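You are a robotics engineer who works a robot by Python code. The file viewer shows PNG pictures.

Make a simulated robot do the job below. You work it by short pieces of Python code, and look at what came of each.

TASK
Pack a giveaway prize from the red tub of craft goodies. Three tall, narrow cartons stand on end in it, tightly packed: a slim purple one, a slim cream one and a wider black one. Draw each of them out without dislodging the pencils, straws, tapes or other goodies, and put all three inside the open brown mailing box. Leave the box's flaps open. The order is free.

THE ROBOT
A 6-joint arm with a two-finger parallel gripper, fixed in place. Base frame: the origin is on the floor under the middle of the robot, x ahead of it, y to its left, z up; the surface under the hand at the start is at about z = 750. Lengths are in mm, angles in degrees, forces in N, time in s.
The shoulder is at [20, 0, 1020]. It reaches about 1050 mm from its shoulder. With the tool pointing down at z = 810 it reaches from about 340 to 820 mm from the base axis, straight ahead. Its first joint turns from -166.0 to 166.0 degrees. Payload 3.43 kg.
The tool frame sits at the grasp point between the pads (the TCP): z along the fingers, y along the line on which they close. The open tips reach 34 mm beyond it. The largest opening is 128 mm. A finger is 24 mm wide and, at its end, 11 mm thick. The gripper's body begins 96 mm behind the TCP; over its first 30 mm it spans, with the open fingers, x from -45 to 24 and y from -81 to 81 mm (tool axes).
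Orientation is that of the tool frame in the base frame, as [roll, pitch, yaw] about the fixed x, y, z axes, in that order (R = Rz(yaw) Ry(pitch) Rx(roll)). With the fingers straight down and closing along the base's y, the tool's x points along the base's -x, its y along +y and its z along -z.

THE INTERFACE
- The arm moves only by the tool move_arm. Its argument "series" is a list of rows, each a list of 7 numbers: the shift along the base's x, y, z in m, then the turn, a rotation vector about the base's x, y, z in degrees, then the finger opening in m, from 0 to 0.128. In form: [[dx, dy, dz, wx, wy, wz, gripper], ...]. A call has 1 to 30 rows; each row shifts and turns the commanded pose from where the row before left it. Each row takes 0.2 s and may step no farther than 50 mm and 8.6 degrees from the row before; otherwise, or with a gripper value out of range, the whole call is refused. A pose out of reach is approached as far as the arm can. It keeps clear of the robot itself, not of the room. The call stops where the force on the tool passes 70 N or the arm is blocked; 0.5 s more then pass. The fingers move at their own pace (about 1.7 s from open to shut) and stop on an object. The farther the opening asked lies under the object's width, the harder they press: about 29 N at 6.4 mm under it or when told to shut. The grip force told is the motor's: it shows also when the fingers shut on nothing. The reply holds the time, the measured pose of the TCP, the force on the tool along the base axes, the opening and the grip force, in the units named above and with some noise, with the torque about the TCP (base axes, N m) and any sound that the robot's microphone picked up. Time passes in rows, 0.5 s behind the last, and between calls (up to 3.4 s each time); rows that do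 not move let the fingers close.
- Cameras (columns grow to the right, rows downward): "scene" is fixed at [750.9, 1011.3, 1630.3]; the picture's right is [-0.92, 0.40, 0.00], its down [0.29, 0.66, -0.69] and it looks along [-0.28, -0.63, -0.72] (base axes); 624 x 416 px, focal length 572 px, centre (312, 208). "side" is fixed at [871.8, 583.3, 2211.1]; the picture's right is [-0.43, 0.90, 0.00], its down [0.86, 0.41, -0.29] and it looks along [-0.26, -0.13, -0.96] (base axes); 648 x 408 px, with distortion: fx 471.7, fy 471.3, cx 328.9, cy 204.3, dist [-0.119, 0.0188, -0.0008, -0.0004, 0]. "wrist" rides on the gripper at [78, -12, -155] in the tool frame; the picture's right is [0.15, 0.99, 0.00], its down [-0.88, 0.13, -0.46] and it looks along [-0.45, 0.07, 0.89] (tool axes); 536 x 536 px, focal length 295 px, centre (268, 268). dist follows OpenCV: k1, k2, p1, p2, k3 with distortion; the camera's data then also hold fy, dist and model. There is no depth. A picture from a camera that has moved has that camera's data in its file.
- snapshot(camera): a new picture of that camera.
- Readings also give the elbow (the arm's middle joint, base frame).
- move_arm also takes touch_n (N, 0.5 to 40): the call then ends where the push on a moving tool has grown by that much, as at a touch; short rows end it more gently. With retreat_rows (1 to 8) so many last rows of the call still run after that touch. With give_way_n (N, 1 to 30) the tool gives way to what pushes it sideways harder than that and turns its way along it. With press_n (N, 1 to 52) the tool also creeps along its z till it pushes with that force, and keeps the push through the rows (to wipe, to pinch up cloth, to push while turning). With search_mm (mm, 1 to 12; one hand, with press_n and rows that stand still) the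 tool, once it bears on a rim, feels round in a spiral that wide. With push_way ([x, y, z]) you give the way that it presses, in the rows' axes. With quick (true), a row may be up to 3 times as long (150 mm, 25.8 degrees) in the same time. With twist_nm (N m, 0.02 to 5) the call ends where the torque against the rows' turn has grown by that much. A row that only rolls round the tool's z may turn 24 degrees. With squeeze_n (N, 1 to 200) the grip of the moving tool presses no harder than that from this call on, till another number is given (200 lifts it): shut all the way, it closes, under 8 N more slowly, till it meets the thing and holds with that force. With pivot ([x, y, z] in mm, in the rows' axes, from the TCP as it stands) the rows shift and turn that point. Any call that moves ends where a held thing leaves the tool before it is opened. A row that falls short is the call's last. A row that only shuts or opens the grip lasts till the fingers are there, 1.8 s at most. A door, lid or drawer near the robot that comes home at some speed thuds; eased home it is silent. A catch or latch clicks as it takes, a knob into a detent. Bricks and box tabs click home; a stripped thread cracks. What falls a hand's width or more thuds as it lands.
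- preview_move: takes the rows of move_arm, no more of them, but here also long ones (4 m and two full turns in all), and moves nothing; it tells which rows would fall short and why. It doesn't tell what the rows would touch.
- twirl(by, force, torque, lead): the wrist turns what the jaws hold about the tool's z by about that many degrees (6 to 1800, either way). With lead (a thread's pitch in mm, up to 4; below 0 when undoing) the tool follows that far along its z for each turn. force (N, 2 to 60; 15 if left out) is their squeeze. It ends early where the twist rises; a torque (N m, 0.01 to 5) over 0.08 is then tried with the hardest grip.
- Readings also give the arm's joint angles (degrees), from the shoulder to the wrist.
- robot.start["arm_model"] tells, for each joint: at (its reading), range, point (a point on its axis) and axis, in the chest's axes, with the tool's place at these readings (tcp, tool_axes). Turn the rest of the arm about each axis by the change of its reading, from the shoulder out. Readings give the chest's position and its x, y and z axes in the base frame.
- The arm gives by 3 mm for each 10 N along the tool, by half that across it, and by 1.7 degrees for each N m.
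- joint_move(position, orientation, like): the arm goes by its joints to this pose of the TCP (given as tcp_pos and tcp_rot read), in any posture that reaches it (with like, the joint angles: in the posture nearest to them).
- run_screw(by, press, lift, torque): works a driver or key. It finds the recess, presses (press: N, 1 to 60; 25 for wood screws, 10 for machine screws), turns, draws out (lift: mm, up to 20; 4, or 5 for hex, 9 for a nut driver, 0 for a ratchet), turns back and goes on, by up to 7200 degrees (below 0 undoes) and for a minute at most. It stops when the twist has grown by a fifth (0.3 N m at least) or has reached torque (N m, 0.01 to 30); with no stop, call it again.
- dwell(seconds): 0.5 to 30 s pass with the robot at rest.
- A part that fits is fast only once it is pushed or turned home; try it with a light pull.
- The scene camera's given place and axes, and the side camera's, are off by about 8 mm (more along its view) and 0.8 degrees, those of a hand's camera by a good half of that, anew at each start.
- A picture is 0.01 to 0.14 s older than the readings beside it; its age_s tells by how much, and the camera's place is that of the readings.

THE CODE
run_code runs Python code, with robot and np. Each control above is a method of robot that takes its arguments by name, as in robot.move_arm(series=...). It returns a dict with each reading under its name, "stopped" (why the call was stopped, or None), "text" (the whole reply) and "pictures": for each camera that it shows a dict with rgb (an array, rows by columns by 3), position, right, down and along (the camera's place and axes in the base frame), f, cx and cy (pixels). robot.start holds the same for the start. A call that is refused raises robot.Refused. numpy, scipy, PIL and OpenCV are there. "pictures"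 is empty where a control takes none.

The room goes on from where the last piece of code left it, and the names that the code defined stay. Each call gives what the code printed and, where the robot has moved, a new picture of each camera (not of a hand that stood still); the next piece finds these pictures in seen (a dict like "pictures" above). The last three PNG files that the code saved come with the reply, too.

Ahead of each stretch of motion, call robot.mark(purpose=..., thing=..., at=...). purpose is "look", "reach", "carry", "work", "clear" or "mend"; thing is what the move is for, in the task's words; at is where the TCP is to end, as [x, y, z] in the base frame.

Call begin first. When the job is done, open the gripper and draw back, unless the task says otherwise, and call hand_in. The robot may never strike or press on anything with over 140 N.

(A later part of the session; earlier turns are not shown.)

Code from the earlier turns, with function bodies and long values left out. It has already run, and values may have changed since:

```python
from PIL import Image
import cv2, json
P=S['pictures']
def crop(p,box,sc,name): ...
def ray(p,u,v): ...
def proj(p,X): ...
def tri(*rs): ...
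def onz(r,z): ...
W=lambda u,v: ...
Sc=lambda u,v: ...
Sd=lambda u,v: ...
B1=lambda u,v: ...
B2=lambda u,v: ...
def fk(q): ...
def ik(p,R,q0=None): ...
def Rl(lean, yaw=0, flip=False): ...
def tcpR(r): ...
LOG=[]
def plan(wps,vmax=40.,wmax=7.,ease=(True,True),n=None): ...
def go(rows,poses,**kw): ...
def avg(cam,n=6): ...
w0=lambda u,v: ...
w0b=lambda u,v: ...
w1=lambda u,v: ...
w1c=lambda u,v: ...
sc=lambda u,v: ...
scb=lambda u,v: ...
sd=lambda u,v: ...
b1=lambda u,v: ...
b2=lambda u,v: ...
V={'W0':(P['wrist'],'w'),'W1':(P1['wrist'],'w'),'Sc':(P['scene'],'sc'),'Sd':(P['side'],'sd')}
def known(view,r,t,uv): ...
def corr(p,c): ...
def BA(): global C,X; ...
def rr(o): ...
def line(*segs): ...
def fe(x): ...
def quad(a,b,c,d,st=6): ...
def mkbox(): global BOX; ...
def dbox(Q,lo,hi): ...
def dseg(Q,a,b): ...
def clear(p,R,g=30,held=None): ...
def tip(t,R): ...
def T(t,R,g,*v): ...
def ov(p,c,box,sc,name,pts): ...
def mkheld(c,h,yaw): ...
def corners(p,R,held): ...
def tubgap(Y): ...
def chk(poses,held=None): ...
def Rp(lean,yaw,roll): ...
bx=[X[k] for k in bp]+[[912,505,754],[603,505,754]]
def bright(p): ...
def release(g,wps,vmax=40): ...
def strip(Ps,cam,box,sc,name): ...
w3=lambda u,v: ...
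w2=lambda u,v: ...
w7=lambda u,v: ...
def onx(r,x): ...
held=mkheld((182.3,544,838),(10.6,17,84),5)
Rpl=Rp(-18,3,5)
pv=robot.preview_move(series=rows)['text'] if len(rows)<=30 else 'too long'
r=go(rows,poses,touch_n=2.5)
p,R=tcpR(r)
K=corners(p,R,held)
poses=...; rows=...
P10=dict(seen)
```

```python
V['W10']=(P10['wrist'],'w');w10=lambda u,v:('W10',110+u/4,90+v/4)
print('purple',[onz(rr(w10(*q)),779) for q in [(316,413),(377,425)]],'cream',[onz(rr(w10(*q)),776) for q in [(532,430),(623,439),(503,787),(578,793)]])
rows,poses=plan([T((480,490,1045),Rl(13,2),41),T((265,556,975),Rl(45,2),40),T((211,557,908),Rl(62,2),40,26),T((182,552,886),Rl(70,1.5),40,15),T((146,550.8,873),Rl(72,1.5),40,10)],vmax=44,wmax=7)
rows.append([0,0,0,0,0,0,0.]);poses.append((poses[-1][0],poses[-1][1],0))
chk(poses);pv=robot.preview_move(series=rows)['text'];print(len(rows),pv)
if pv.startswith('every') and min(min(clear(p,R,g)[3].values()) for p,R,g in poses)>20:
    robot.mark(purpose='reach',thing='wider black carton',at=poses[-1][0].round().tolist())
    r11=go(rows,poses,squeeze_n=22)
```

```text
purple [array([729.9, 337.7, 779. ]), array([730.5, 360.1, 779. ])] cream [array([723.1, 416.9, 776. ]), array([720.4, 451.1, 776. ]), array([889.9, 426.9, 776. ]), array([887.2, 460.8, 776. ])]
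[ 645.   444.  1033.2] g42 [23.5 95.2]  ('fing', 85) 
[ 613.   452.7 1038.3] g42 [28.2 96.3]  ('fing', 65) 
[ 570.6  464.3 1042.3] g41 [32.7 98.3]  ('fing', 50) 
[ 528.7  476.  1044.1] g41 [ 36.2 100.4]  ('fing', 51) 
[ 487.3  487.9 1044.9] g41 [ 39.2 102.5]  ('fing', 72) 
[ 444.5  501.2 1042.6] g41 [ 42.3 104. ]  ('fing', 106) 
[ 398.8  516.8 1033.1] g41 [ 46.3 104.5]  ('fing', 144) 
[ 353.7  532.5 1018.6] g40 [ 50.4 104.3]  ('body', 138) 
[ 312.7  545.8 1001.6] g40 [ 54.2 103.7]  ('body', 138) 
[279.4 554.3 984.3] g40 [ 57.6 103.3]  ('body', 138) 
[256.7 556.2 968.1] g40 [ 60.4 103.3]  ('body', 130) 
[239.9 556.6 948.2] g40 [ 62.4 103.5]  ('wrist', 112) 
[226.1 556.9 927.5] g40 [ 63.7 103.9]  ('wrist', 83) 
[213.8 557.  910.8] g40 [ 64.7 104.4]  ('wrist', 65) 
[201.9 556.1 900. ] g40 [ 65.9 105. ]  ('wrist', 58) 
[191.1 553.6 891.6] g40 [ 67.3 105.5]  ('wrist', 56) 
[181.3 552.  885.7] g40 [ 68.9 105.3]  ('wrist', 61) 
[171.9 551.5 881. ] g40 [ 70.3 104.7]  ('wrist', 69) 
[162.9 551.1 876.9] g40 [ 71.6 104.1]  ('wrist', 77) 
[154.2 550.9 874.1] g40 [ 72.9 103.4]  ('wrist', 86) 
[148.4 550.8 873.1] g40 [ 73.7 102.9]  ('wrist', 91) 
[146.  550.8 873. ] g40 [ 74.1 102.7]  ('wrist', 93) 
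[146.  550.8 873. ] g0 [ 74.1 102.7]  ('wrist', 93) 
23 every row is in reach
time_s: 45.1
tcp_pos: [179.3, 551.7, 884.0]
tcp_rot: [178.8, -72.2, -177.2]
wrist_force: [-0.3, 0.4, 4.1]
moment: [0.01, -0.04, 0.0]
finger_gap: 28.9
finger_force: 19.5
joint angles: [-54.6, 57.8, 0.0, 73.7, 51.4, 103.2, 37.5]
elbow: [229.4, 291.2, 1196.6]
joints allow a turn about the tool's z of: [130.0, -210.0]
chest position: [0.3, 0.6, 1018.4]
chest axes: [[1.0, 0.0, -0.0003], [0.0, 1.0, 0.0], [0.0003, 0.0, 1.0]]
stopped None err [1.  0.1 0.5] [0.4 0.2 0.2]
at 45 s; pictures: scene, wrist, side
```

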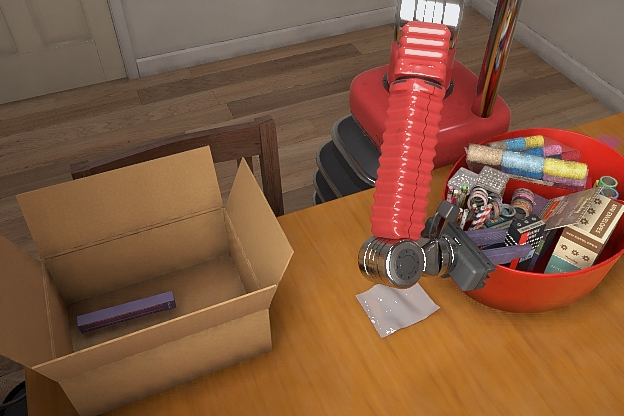

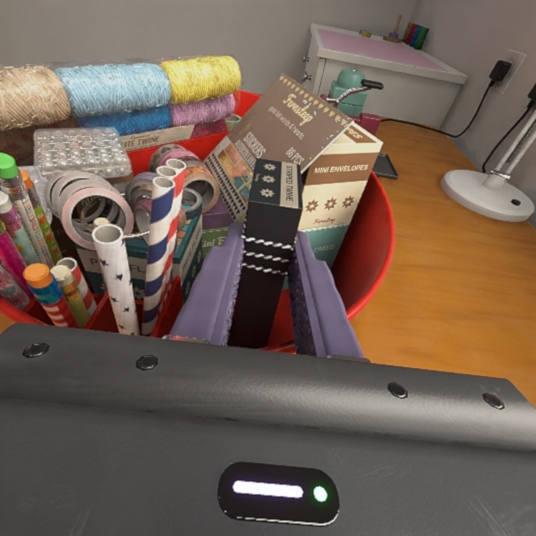

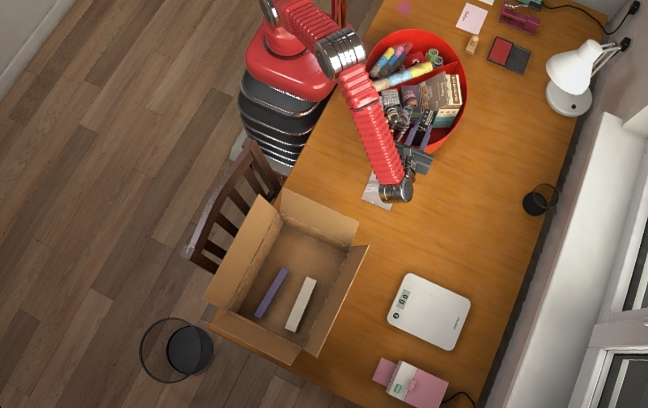

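```python
P11=dict(seen)
strip([P10,P11],'scene',(435,170,624,315),4,'a.png')
ov(P11['wrist'],'w',(160,120,380,370),4,'b.png',[X[k] for k in list(X)[8:13]])
held=mkheld((143.3,551,836),(26.8,14.3,82),1.5)
Rpl=Rp(-18,0,0);tp=np.array([764,389,784.])
print(clear(tip(tp,Rpl),Rpl,40,held));print(corners(tip(tp,Rpl),Rpl,held))
rows,poses=plan([T((151,553,900),Rl(72,1.5),0,13),T((158,554,955),Rl(70.5,1.5),0,24),T((166,551,1018),Rl(65,1.5),0,30),T((192,547,1072),Rl(51,1.5),0,38),T((440,462,1108),Rl(7,1),0),T((680,396,1058),Rl(-16),0),T((754,389,960),Rpl,0,42),T((764,388.5,800),Rpl,0,36)],vmax=47,wmax=7.7)
print(len(rows));chk(poses,held)
```

```text
(array([-30.6,  63.2,   0. ,  48.1, -11.3,  53.6,  36.1]), 0.0, True, {'fing': 76, 'body': 43, 'cam': 27, 'link': 92, 'wrist': 83, 'fore': 61, 'held': 33})
[[883.  375.  754.5]
 [719.  375.  754.5]
 [883.  403.6 754.5]
 [719.  403.6 754.5]
 [883.  375.  808.1]
 [719.  375.  808.1]
 [883.  403.6 808.1]
 [719.  403.6 808.1]]
30
[146.7 551.2 875.8] g0 [ 74.  102.9]  ('wrist', 92) low [117.6 536.4 756.8] xmax 171 tub 29.5
[148.3 552.1 883.9] g0 [ 73.7 103.5]  ('wrist', 90) low [119.2 537.3 764.9] xmax 173 tub 28.9
[150.7 552.9 898. ] g0 [ 73.4 104.4]  ('wrist', 86) low [121.6 538.1 779. ] xmax 175 tub 28.5
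[153.3 553.5 916.6] g0 [ 73.1 105.4]  ('wrist', 85) low [124.7 538.7 797.4] xmax 178 tub 28.4
[156.2 553.9 940.2] g0 [ 72.7 106.5]  ('wrist', 89) low [129.1 539.2 820.8] xmax 183 tub 28.2
[159.1 553.9 965.3] g0 [ 72.2 107.4]  ('wrist', 99) low [134.2 539.2 845.3] xmax 188 tub 27.8
[162.  552.6 992.2] g0 [ 71.7 108. ]  ('wrist', 118) low [141.4 538.  871.4] xmax 195 tub 26.9
[ 166.5  550.9 1020.2] g0 [ 70.7 108.4]  ('wrist', 148) low [152.7 536.5 898.4] xmax 206
[ 177.6  549.2 1053. ] g0 [ 68.1 108.3]  ('wrist', 200) low [178.4 535.2 930.4] xmax 230
[ 195.3  546.4 1073.8] g0 [ 65.  107.6]  ('body', 233) low [212.6 561.4 952.5] xmax 263
[ 222.6  538.6 1083.8] g0 [ 62.7 106.7]  ('body', 244) low [255.9 554.  965.9] xmax 303
[ 260.4  525.5 1092.3] g0 [ 60.5 105.9]  ('held', 201) low [309.7 541.3 980.2] xmax 353
[ 305.2  509.1 1099.2] g0 [ 58.6 104.6]  ('held', 151) low [370.1 496.6 995. ] xmax 408
[ 353.5  491.4 1104.3] g0 [ 57.1 102.5]  ('held', 107) low [ 431.5  479.1 1009.4] xmax 464
[ 401.8  474.4 1107.3] g0 [55.9 99.9]  ('held', 69) low [ 490.5  462.1 1022.4] xmax 517
[ 446.7  459.9 1107.9] g0 [54.7 97. ]  ('held', 40) low [ 542.9  476.1 1032.3] xmax 565
[ 493.   445.6 1104.7] g0 [53.9 93.3]  ('held', 57) low [ 596.   461.5 1038.7] xmax 614
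[ 541.9  430.5 1097.9] g0 [53.1 88.8]  ('held', 70) low [ 650.8  446.1 1041.8] xmax 663
[ 590.3  416.4 1088.1] g0 [52.  84.3]  ('held', 70) low [ 703.5  431.5 1041.3] xmax 712
[ 634.8  404.7 1075.8] g0 [50.  80.5]  ('held', 67) low [ 751.   419.5 1036.7] xmax 755
[ 672.2  397.1 1061.7] g0 [46.4 78.4]  ('held', 84) low [ 789.9  383.1 1027.4] xmax 792
[ 703.5  393.4 1041.3] g0 [41.6 77.6]  ('held', 104) low [ 821.9  408.  1009.2] xmax 823
[ 732.8  390.7 1007.9] g0 [37.9 75.7]  ('held', 98) low [851.6 405.2 977.5] xmax 852
[751.6 389.2 970.9] g0 [37.1 72.7]  ('held', 66) low [870.6 403.7 941.3] xmax 871
[756.6 388.9 937.3] g0 [40.1 68.8]  ('held', 48) low [711.6 374.8 907.9] xmax 876
[759.8 388.7 903.8] g0 [42.7 65. ]  ('held', 37) low [714.8 374.7 874.3] xmax 879
[762.1 388.6 869.7] g0 [44.9 61.5]  ('held', 35) low [717.1 374.6 840.2] xmax 881
[763.5 388.5 835.2] g0 [46.6 58.1]  ('held', 33) low [718.5 374.5 805.7] xmax 883
[764.  388.5 810.6] g0 [47.5 55.8]  ('held', 33) low [719.  374.5 781.1] xmax 883
[764.  388.5 800. ] g0 [47.8 54.9]  ('cam', 33) low [719.  374.5 770.5] xmax 883
at 45 s; pictures: a.png, b.png
```

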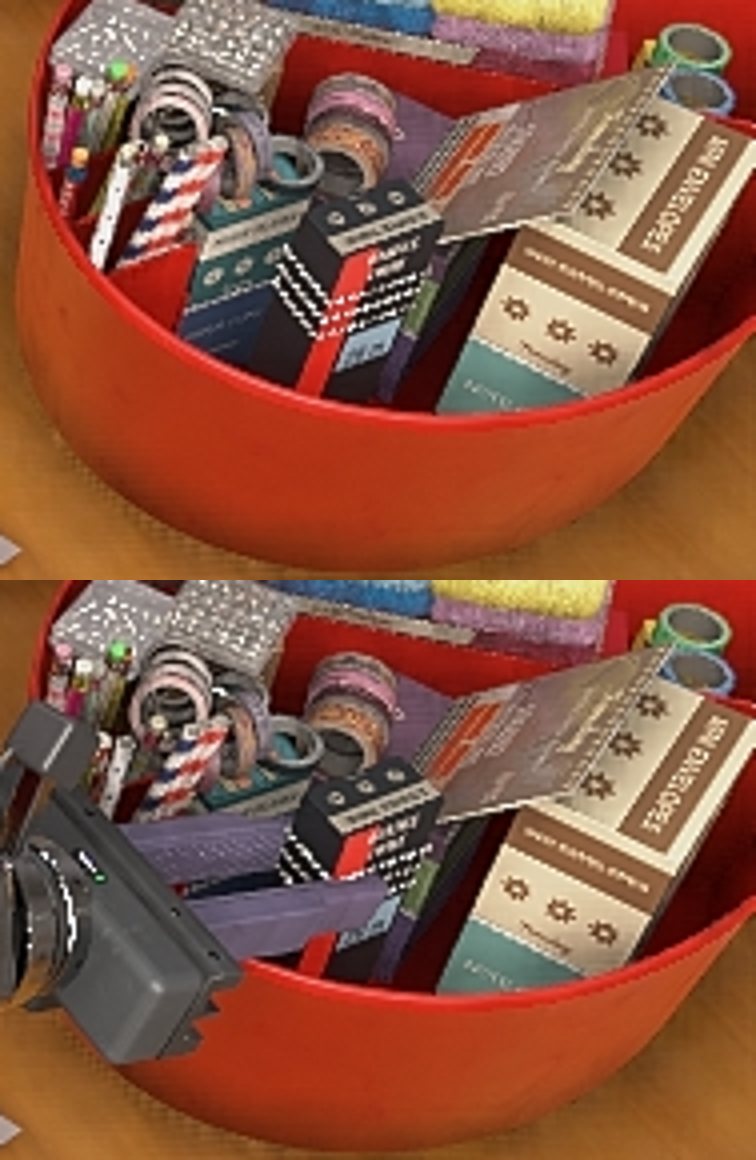

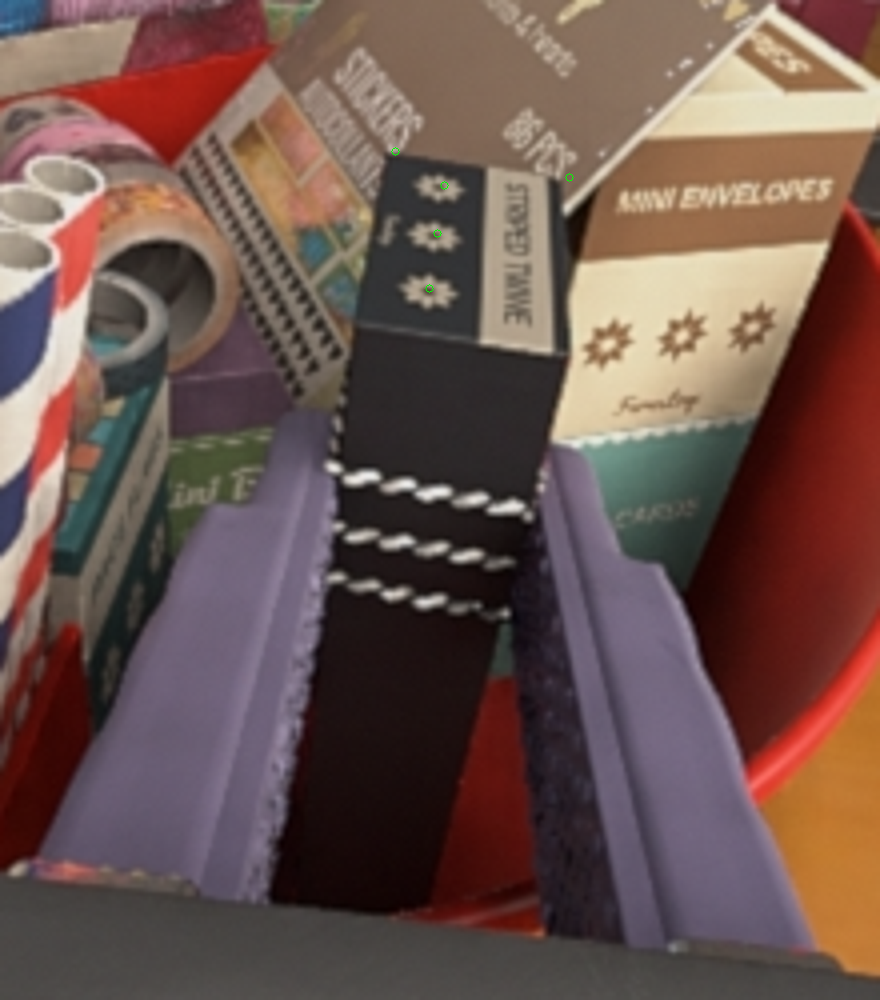

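```python
pv=robot.preview_move(series=rows)['text'];print(pv)
if pv.startswith('every'):
    robot.mark(purpose='carry',thing='wider black carton',at=[753,388,818])
    r12=go(rows,poses)
```

```text
every row is in reach
time_s: 51.5
tcp_pos: [752.9, 387.9, 831.2]
tcp_rot: [-180.0, 17.5, -179.8]
wrist_force: [-0.1, 0.5, 0.5]
moment: [0.01, 0.06, 0.03]
finger_gap: 28.9
finger_force: 18.6
joint angles: [-30.6, 62.5, 0.0, 46.9, -10.7, 55.8, 35.3]
elbow: [338.1, 189.2, 1168.1]
joints allow a turn about the tool's z of: [130.0, -200.0]
chest position: [0.5, 0.7, 1018.4]
chest axes: [[1.0, 0.0, -0.0005], [0.0, 1.0, -0.0001], [0.0005, 0.0001, 1.0]]
stopped None err [-0.6 -0.6 -1.1] [-0.   0.5  0.2]
at 52 s; pictures: scene, wrist, side
```

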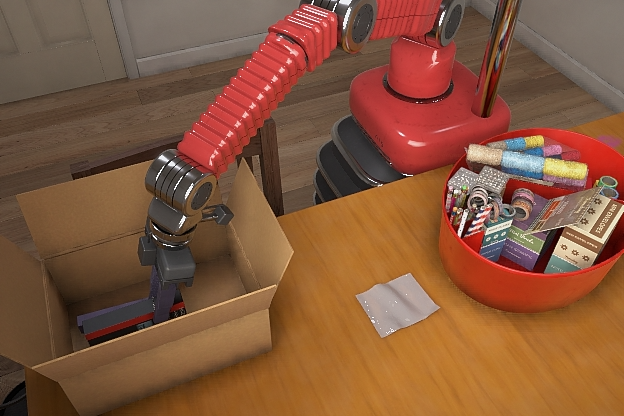

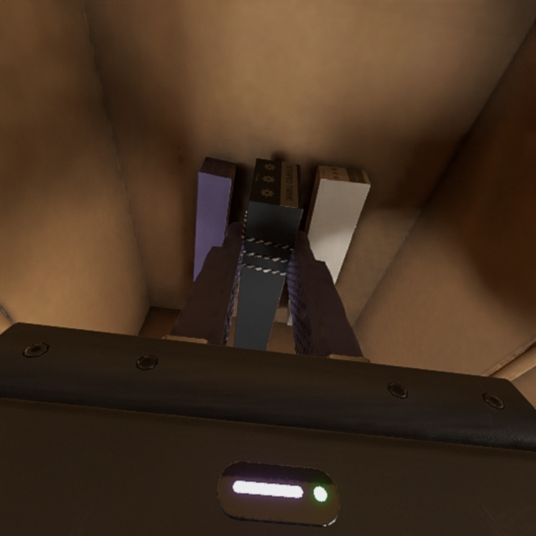

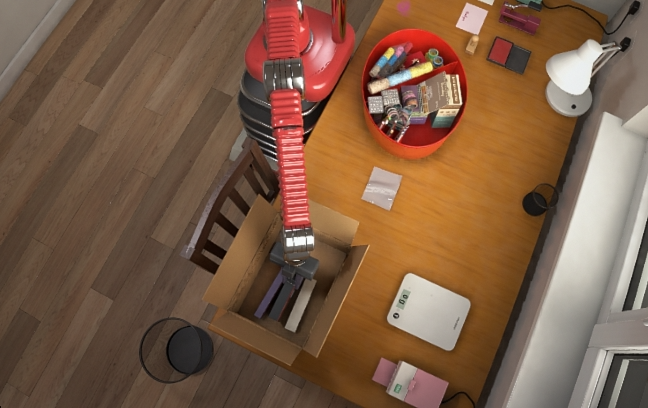

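```python
rows,poses=plan([T((764,388.8,779),Rpl,0)],vmax=3.5,ease=(False,False))
r=go(rows,poses,touch_n=3)
p,R=tcpR(r);K=corners(p,R,held);print(K)
if r['stopped'] and K[:,2].min()<758:
    rows,poses=release(42,[T((762,389,830),Rpl,42,22),T((738,390,945),Rl(-14),60),T((650,385,1080),Rl(-4),90)])
    m=min(min(clear(p,R,g)[3].values()) for p,R,g in poses);pv=robot.preview_move(series=rows)['text'];print(m,pv)
    if m>7 and pv.startswith('every'):
        robot.mark(purpose='clear',thing='wider black carton',at=poses[-1][0].round().tolist())
        r13=go(rows,poses)
```

```text
time_s: 53.5
tcp_pos: [754.4, 388.2, 816.1]
tcp_rot: [-179.9, 17.9, -180.0]
wrist_force: [0.3, -0.8, -0.1]
moment: [0.0, 0.05, 0.01]
finger_gap: 28.9
finger_force: 19.3
joint angles: [-30.6, 63.3, 0.0, 47.7, -11.1, 54.0, 35.9]
elbow: [342.8, 190.2, 1165.0]
joints allow a turn about the tool's z of: [130.0, -200.0]
chest position: [0.5, 0.6, 1018.4]
chest axes: [[1.0, 0.0, -0.0005], [0.0, 1.0, -0.0001], [0.0005, 0.0001, 1.0]]
stopped in row 7: the force on the tool changed by as much as was asked; the commanded pose now lies on the row's line, as far along as the tool got
stopped stopped in row 7: the force on the tool changed by as much as was asked; the commanded pose now lies on the row's line, as far along as the tool got err [ 0.9 -0.6  4.8] [-0.1  0.1 -0. ]
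[[883.8 374.  754.1]
 [719.8 374.1 754.4]
 [883.8 402.6 754. ]
 [719.8 402.7 754.3]
 [883.9 374.1 807.7]
 [719.9 374.2 808. ]
 [883.9 402.7 807.6]
 [719.9 402.8 807.9]]
28 every row is in reach
time_s: 57.0
tcp_pos: [647.1, 386.0, 1113.5]
tcp_rot: [179.8, 4.2, -179.8]
wrist_force: [-0.6, -0.7, 0.6]
moment: [0.01, -0.02, 0.02]
finger_gap: 90.4
finger_force: 0.1
joint angles: [-32.3, 52.3, 0.0, 24.0, -2.2, 100.1, 31.6]
elbow: [306.1, 185.0, 1233.6]
joints allow a turn about the tool's z of: [140.0, -200.0]
chest position: [0.5, 0.7, 1018.4]
chest axes: [[1.0, 0.0, -0.0005], [0.0, 1.0, -0.0001], [0.0005, 0.0001, 1.0]]
stopped None err [-0.5  1.  -0.4] [ 0.2 -0.2  0.2]
at 57 s; pictures: scene, wrist, side
```

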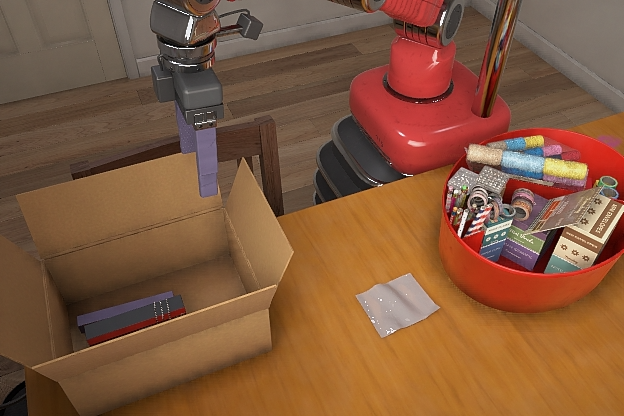

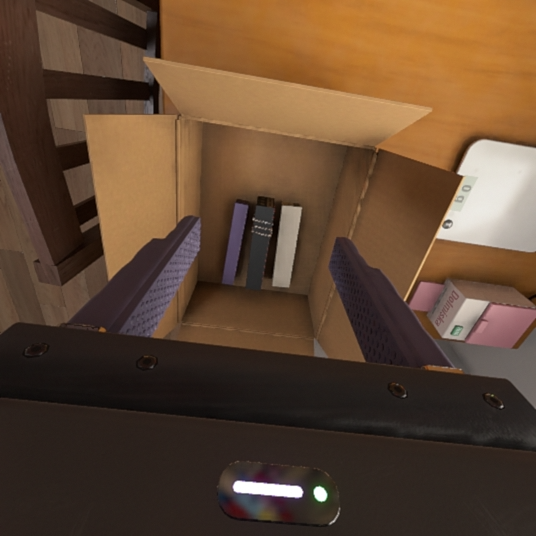

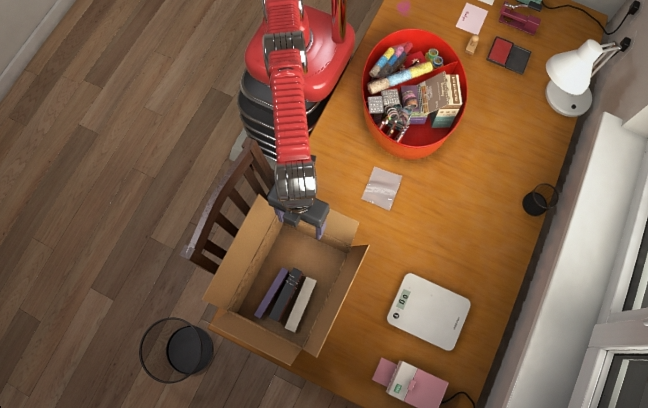

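```python
PF=dict(seen)
strip([P,PF],'scene',(430,115,624,315),3,'a.png')
strip([P,PF],'side',(190,20,480,375),2,'b.png')
a,b=[cv2.GaussianBlur(np.asarray(x['scene']['rgb']).astype('float32'),(0,0),1) for x in (P,PF)]
Image.fromarray(np.clip(np.abs(a-b*a.mean()/b.mean())*4,0,255).astype('uint8')).resize((1248,832)).save('c.png')
print([l for r in LOG for l in r['text'].splitlines() if 'sound' in l or 'heard' in l or 'thud' in l])
```

```text
[]
at 57 s; pictures: a.png, b.png, c.png
```

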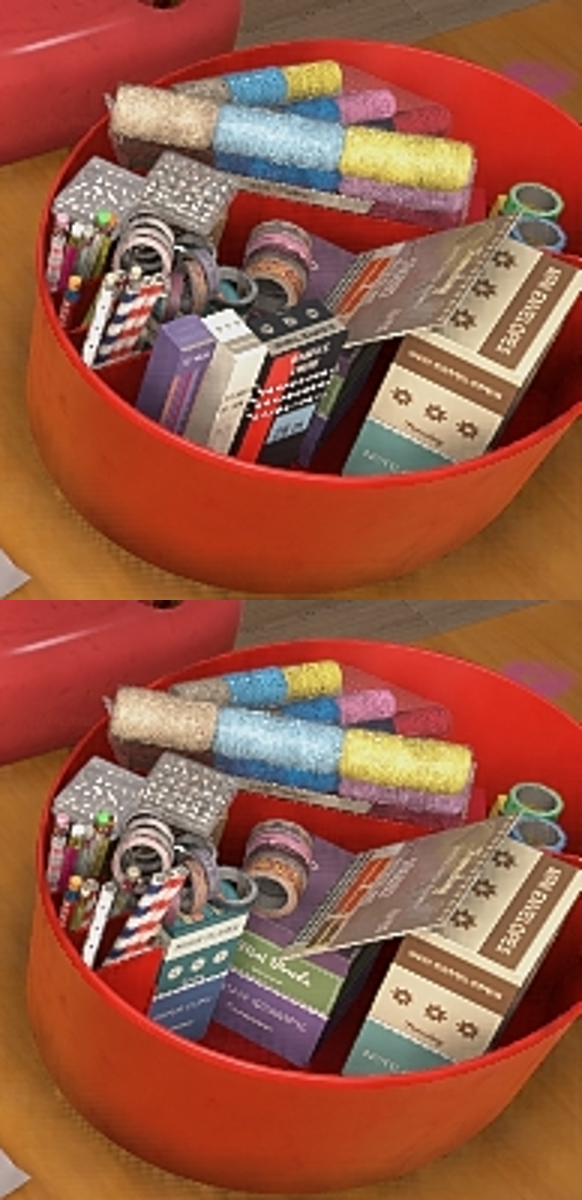

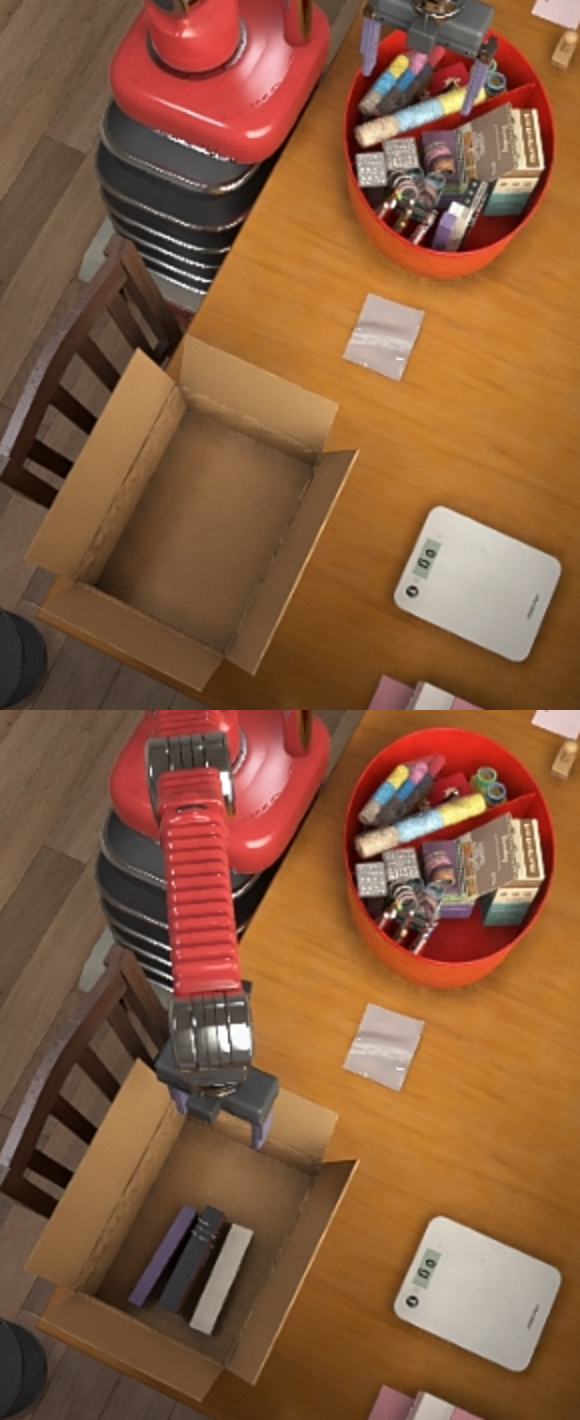

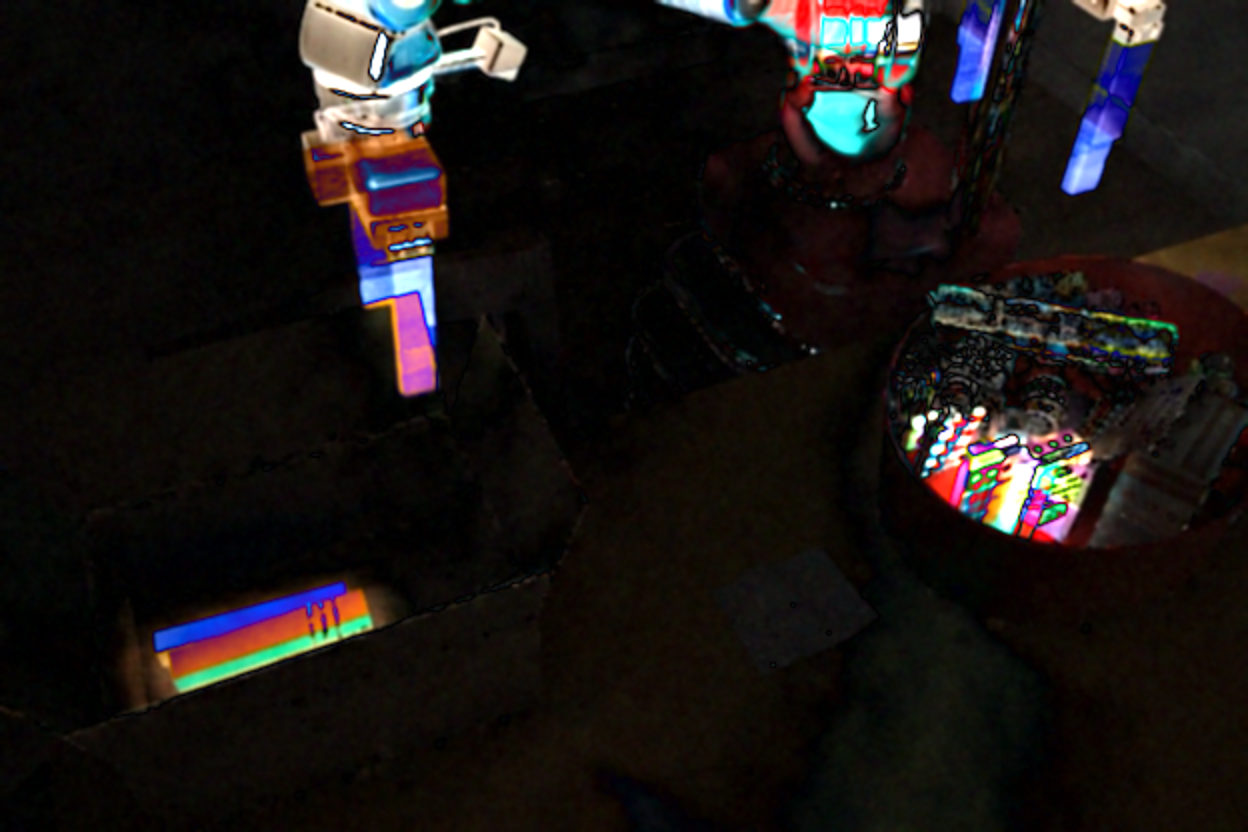

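Request:
hand_in()

```text
Handed in.
```

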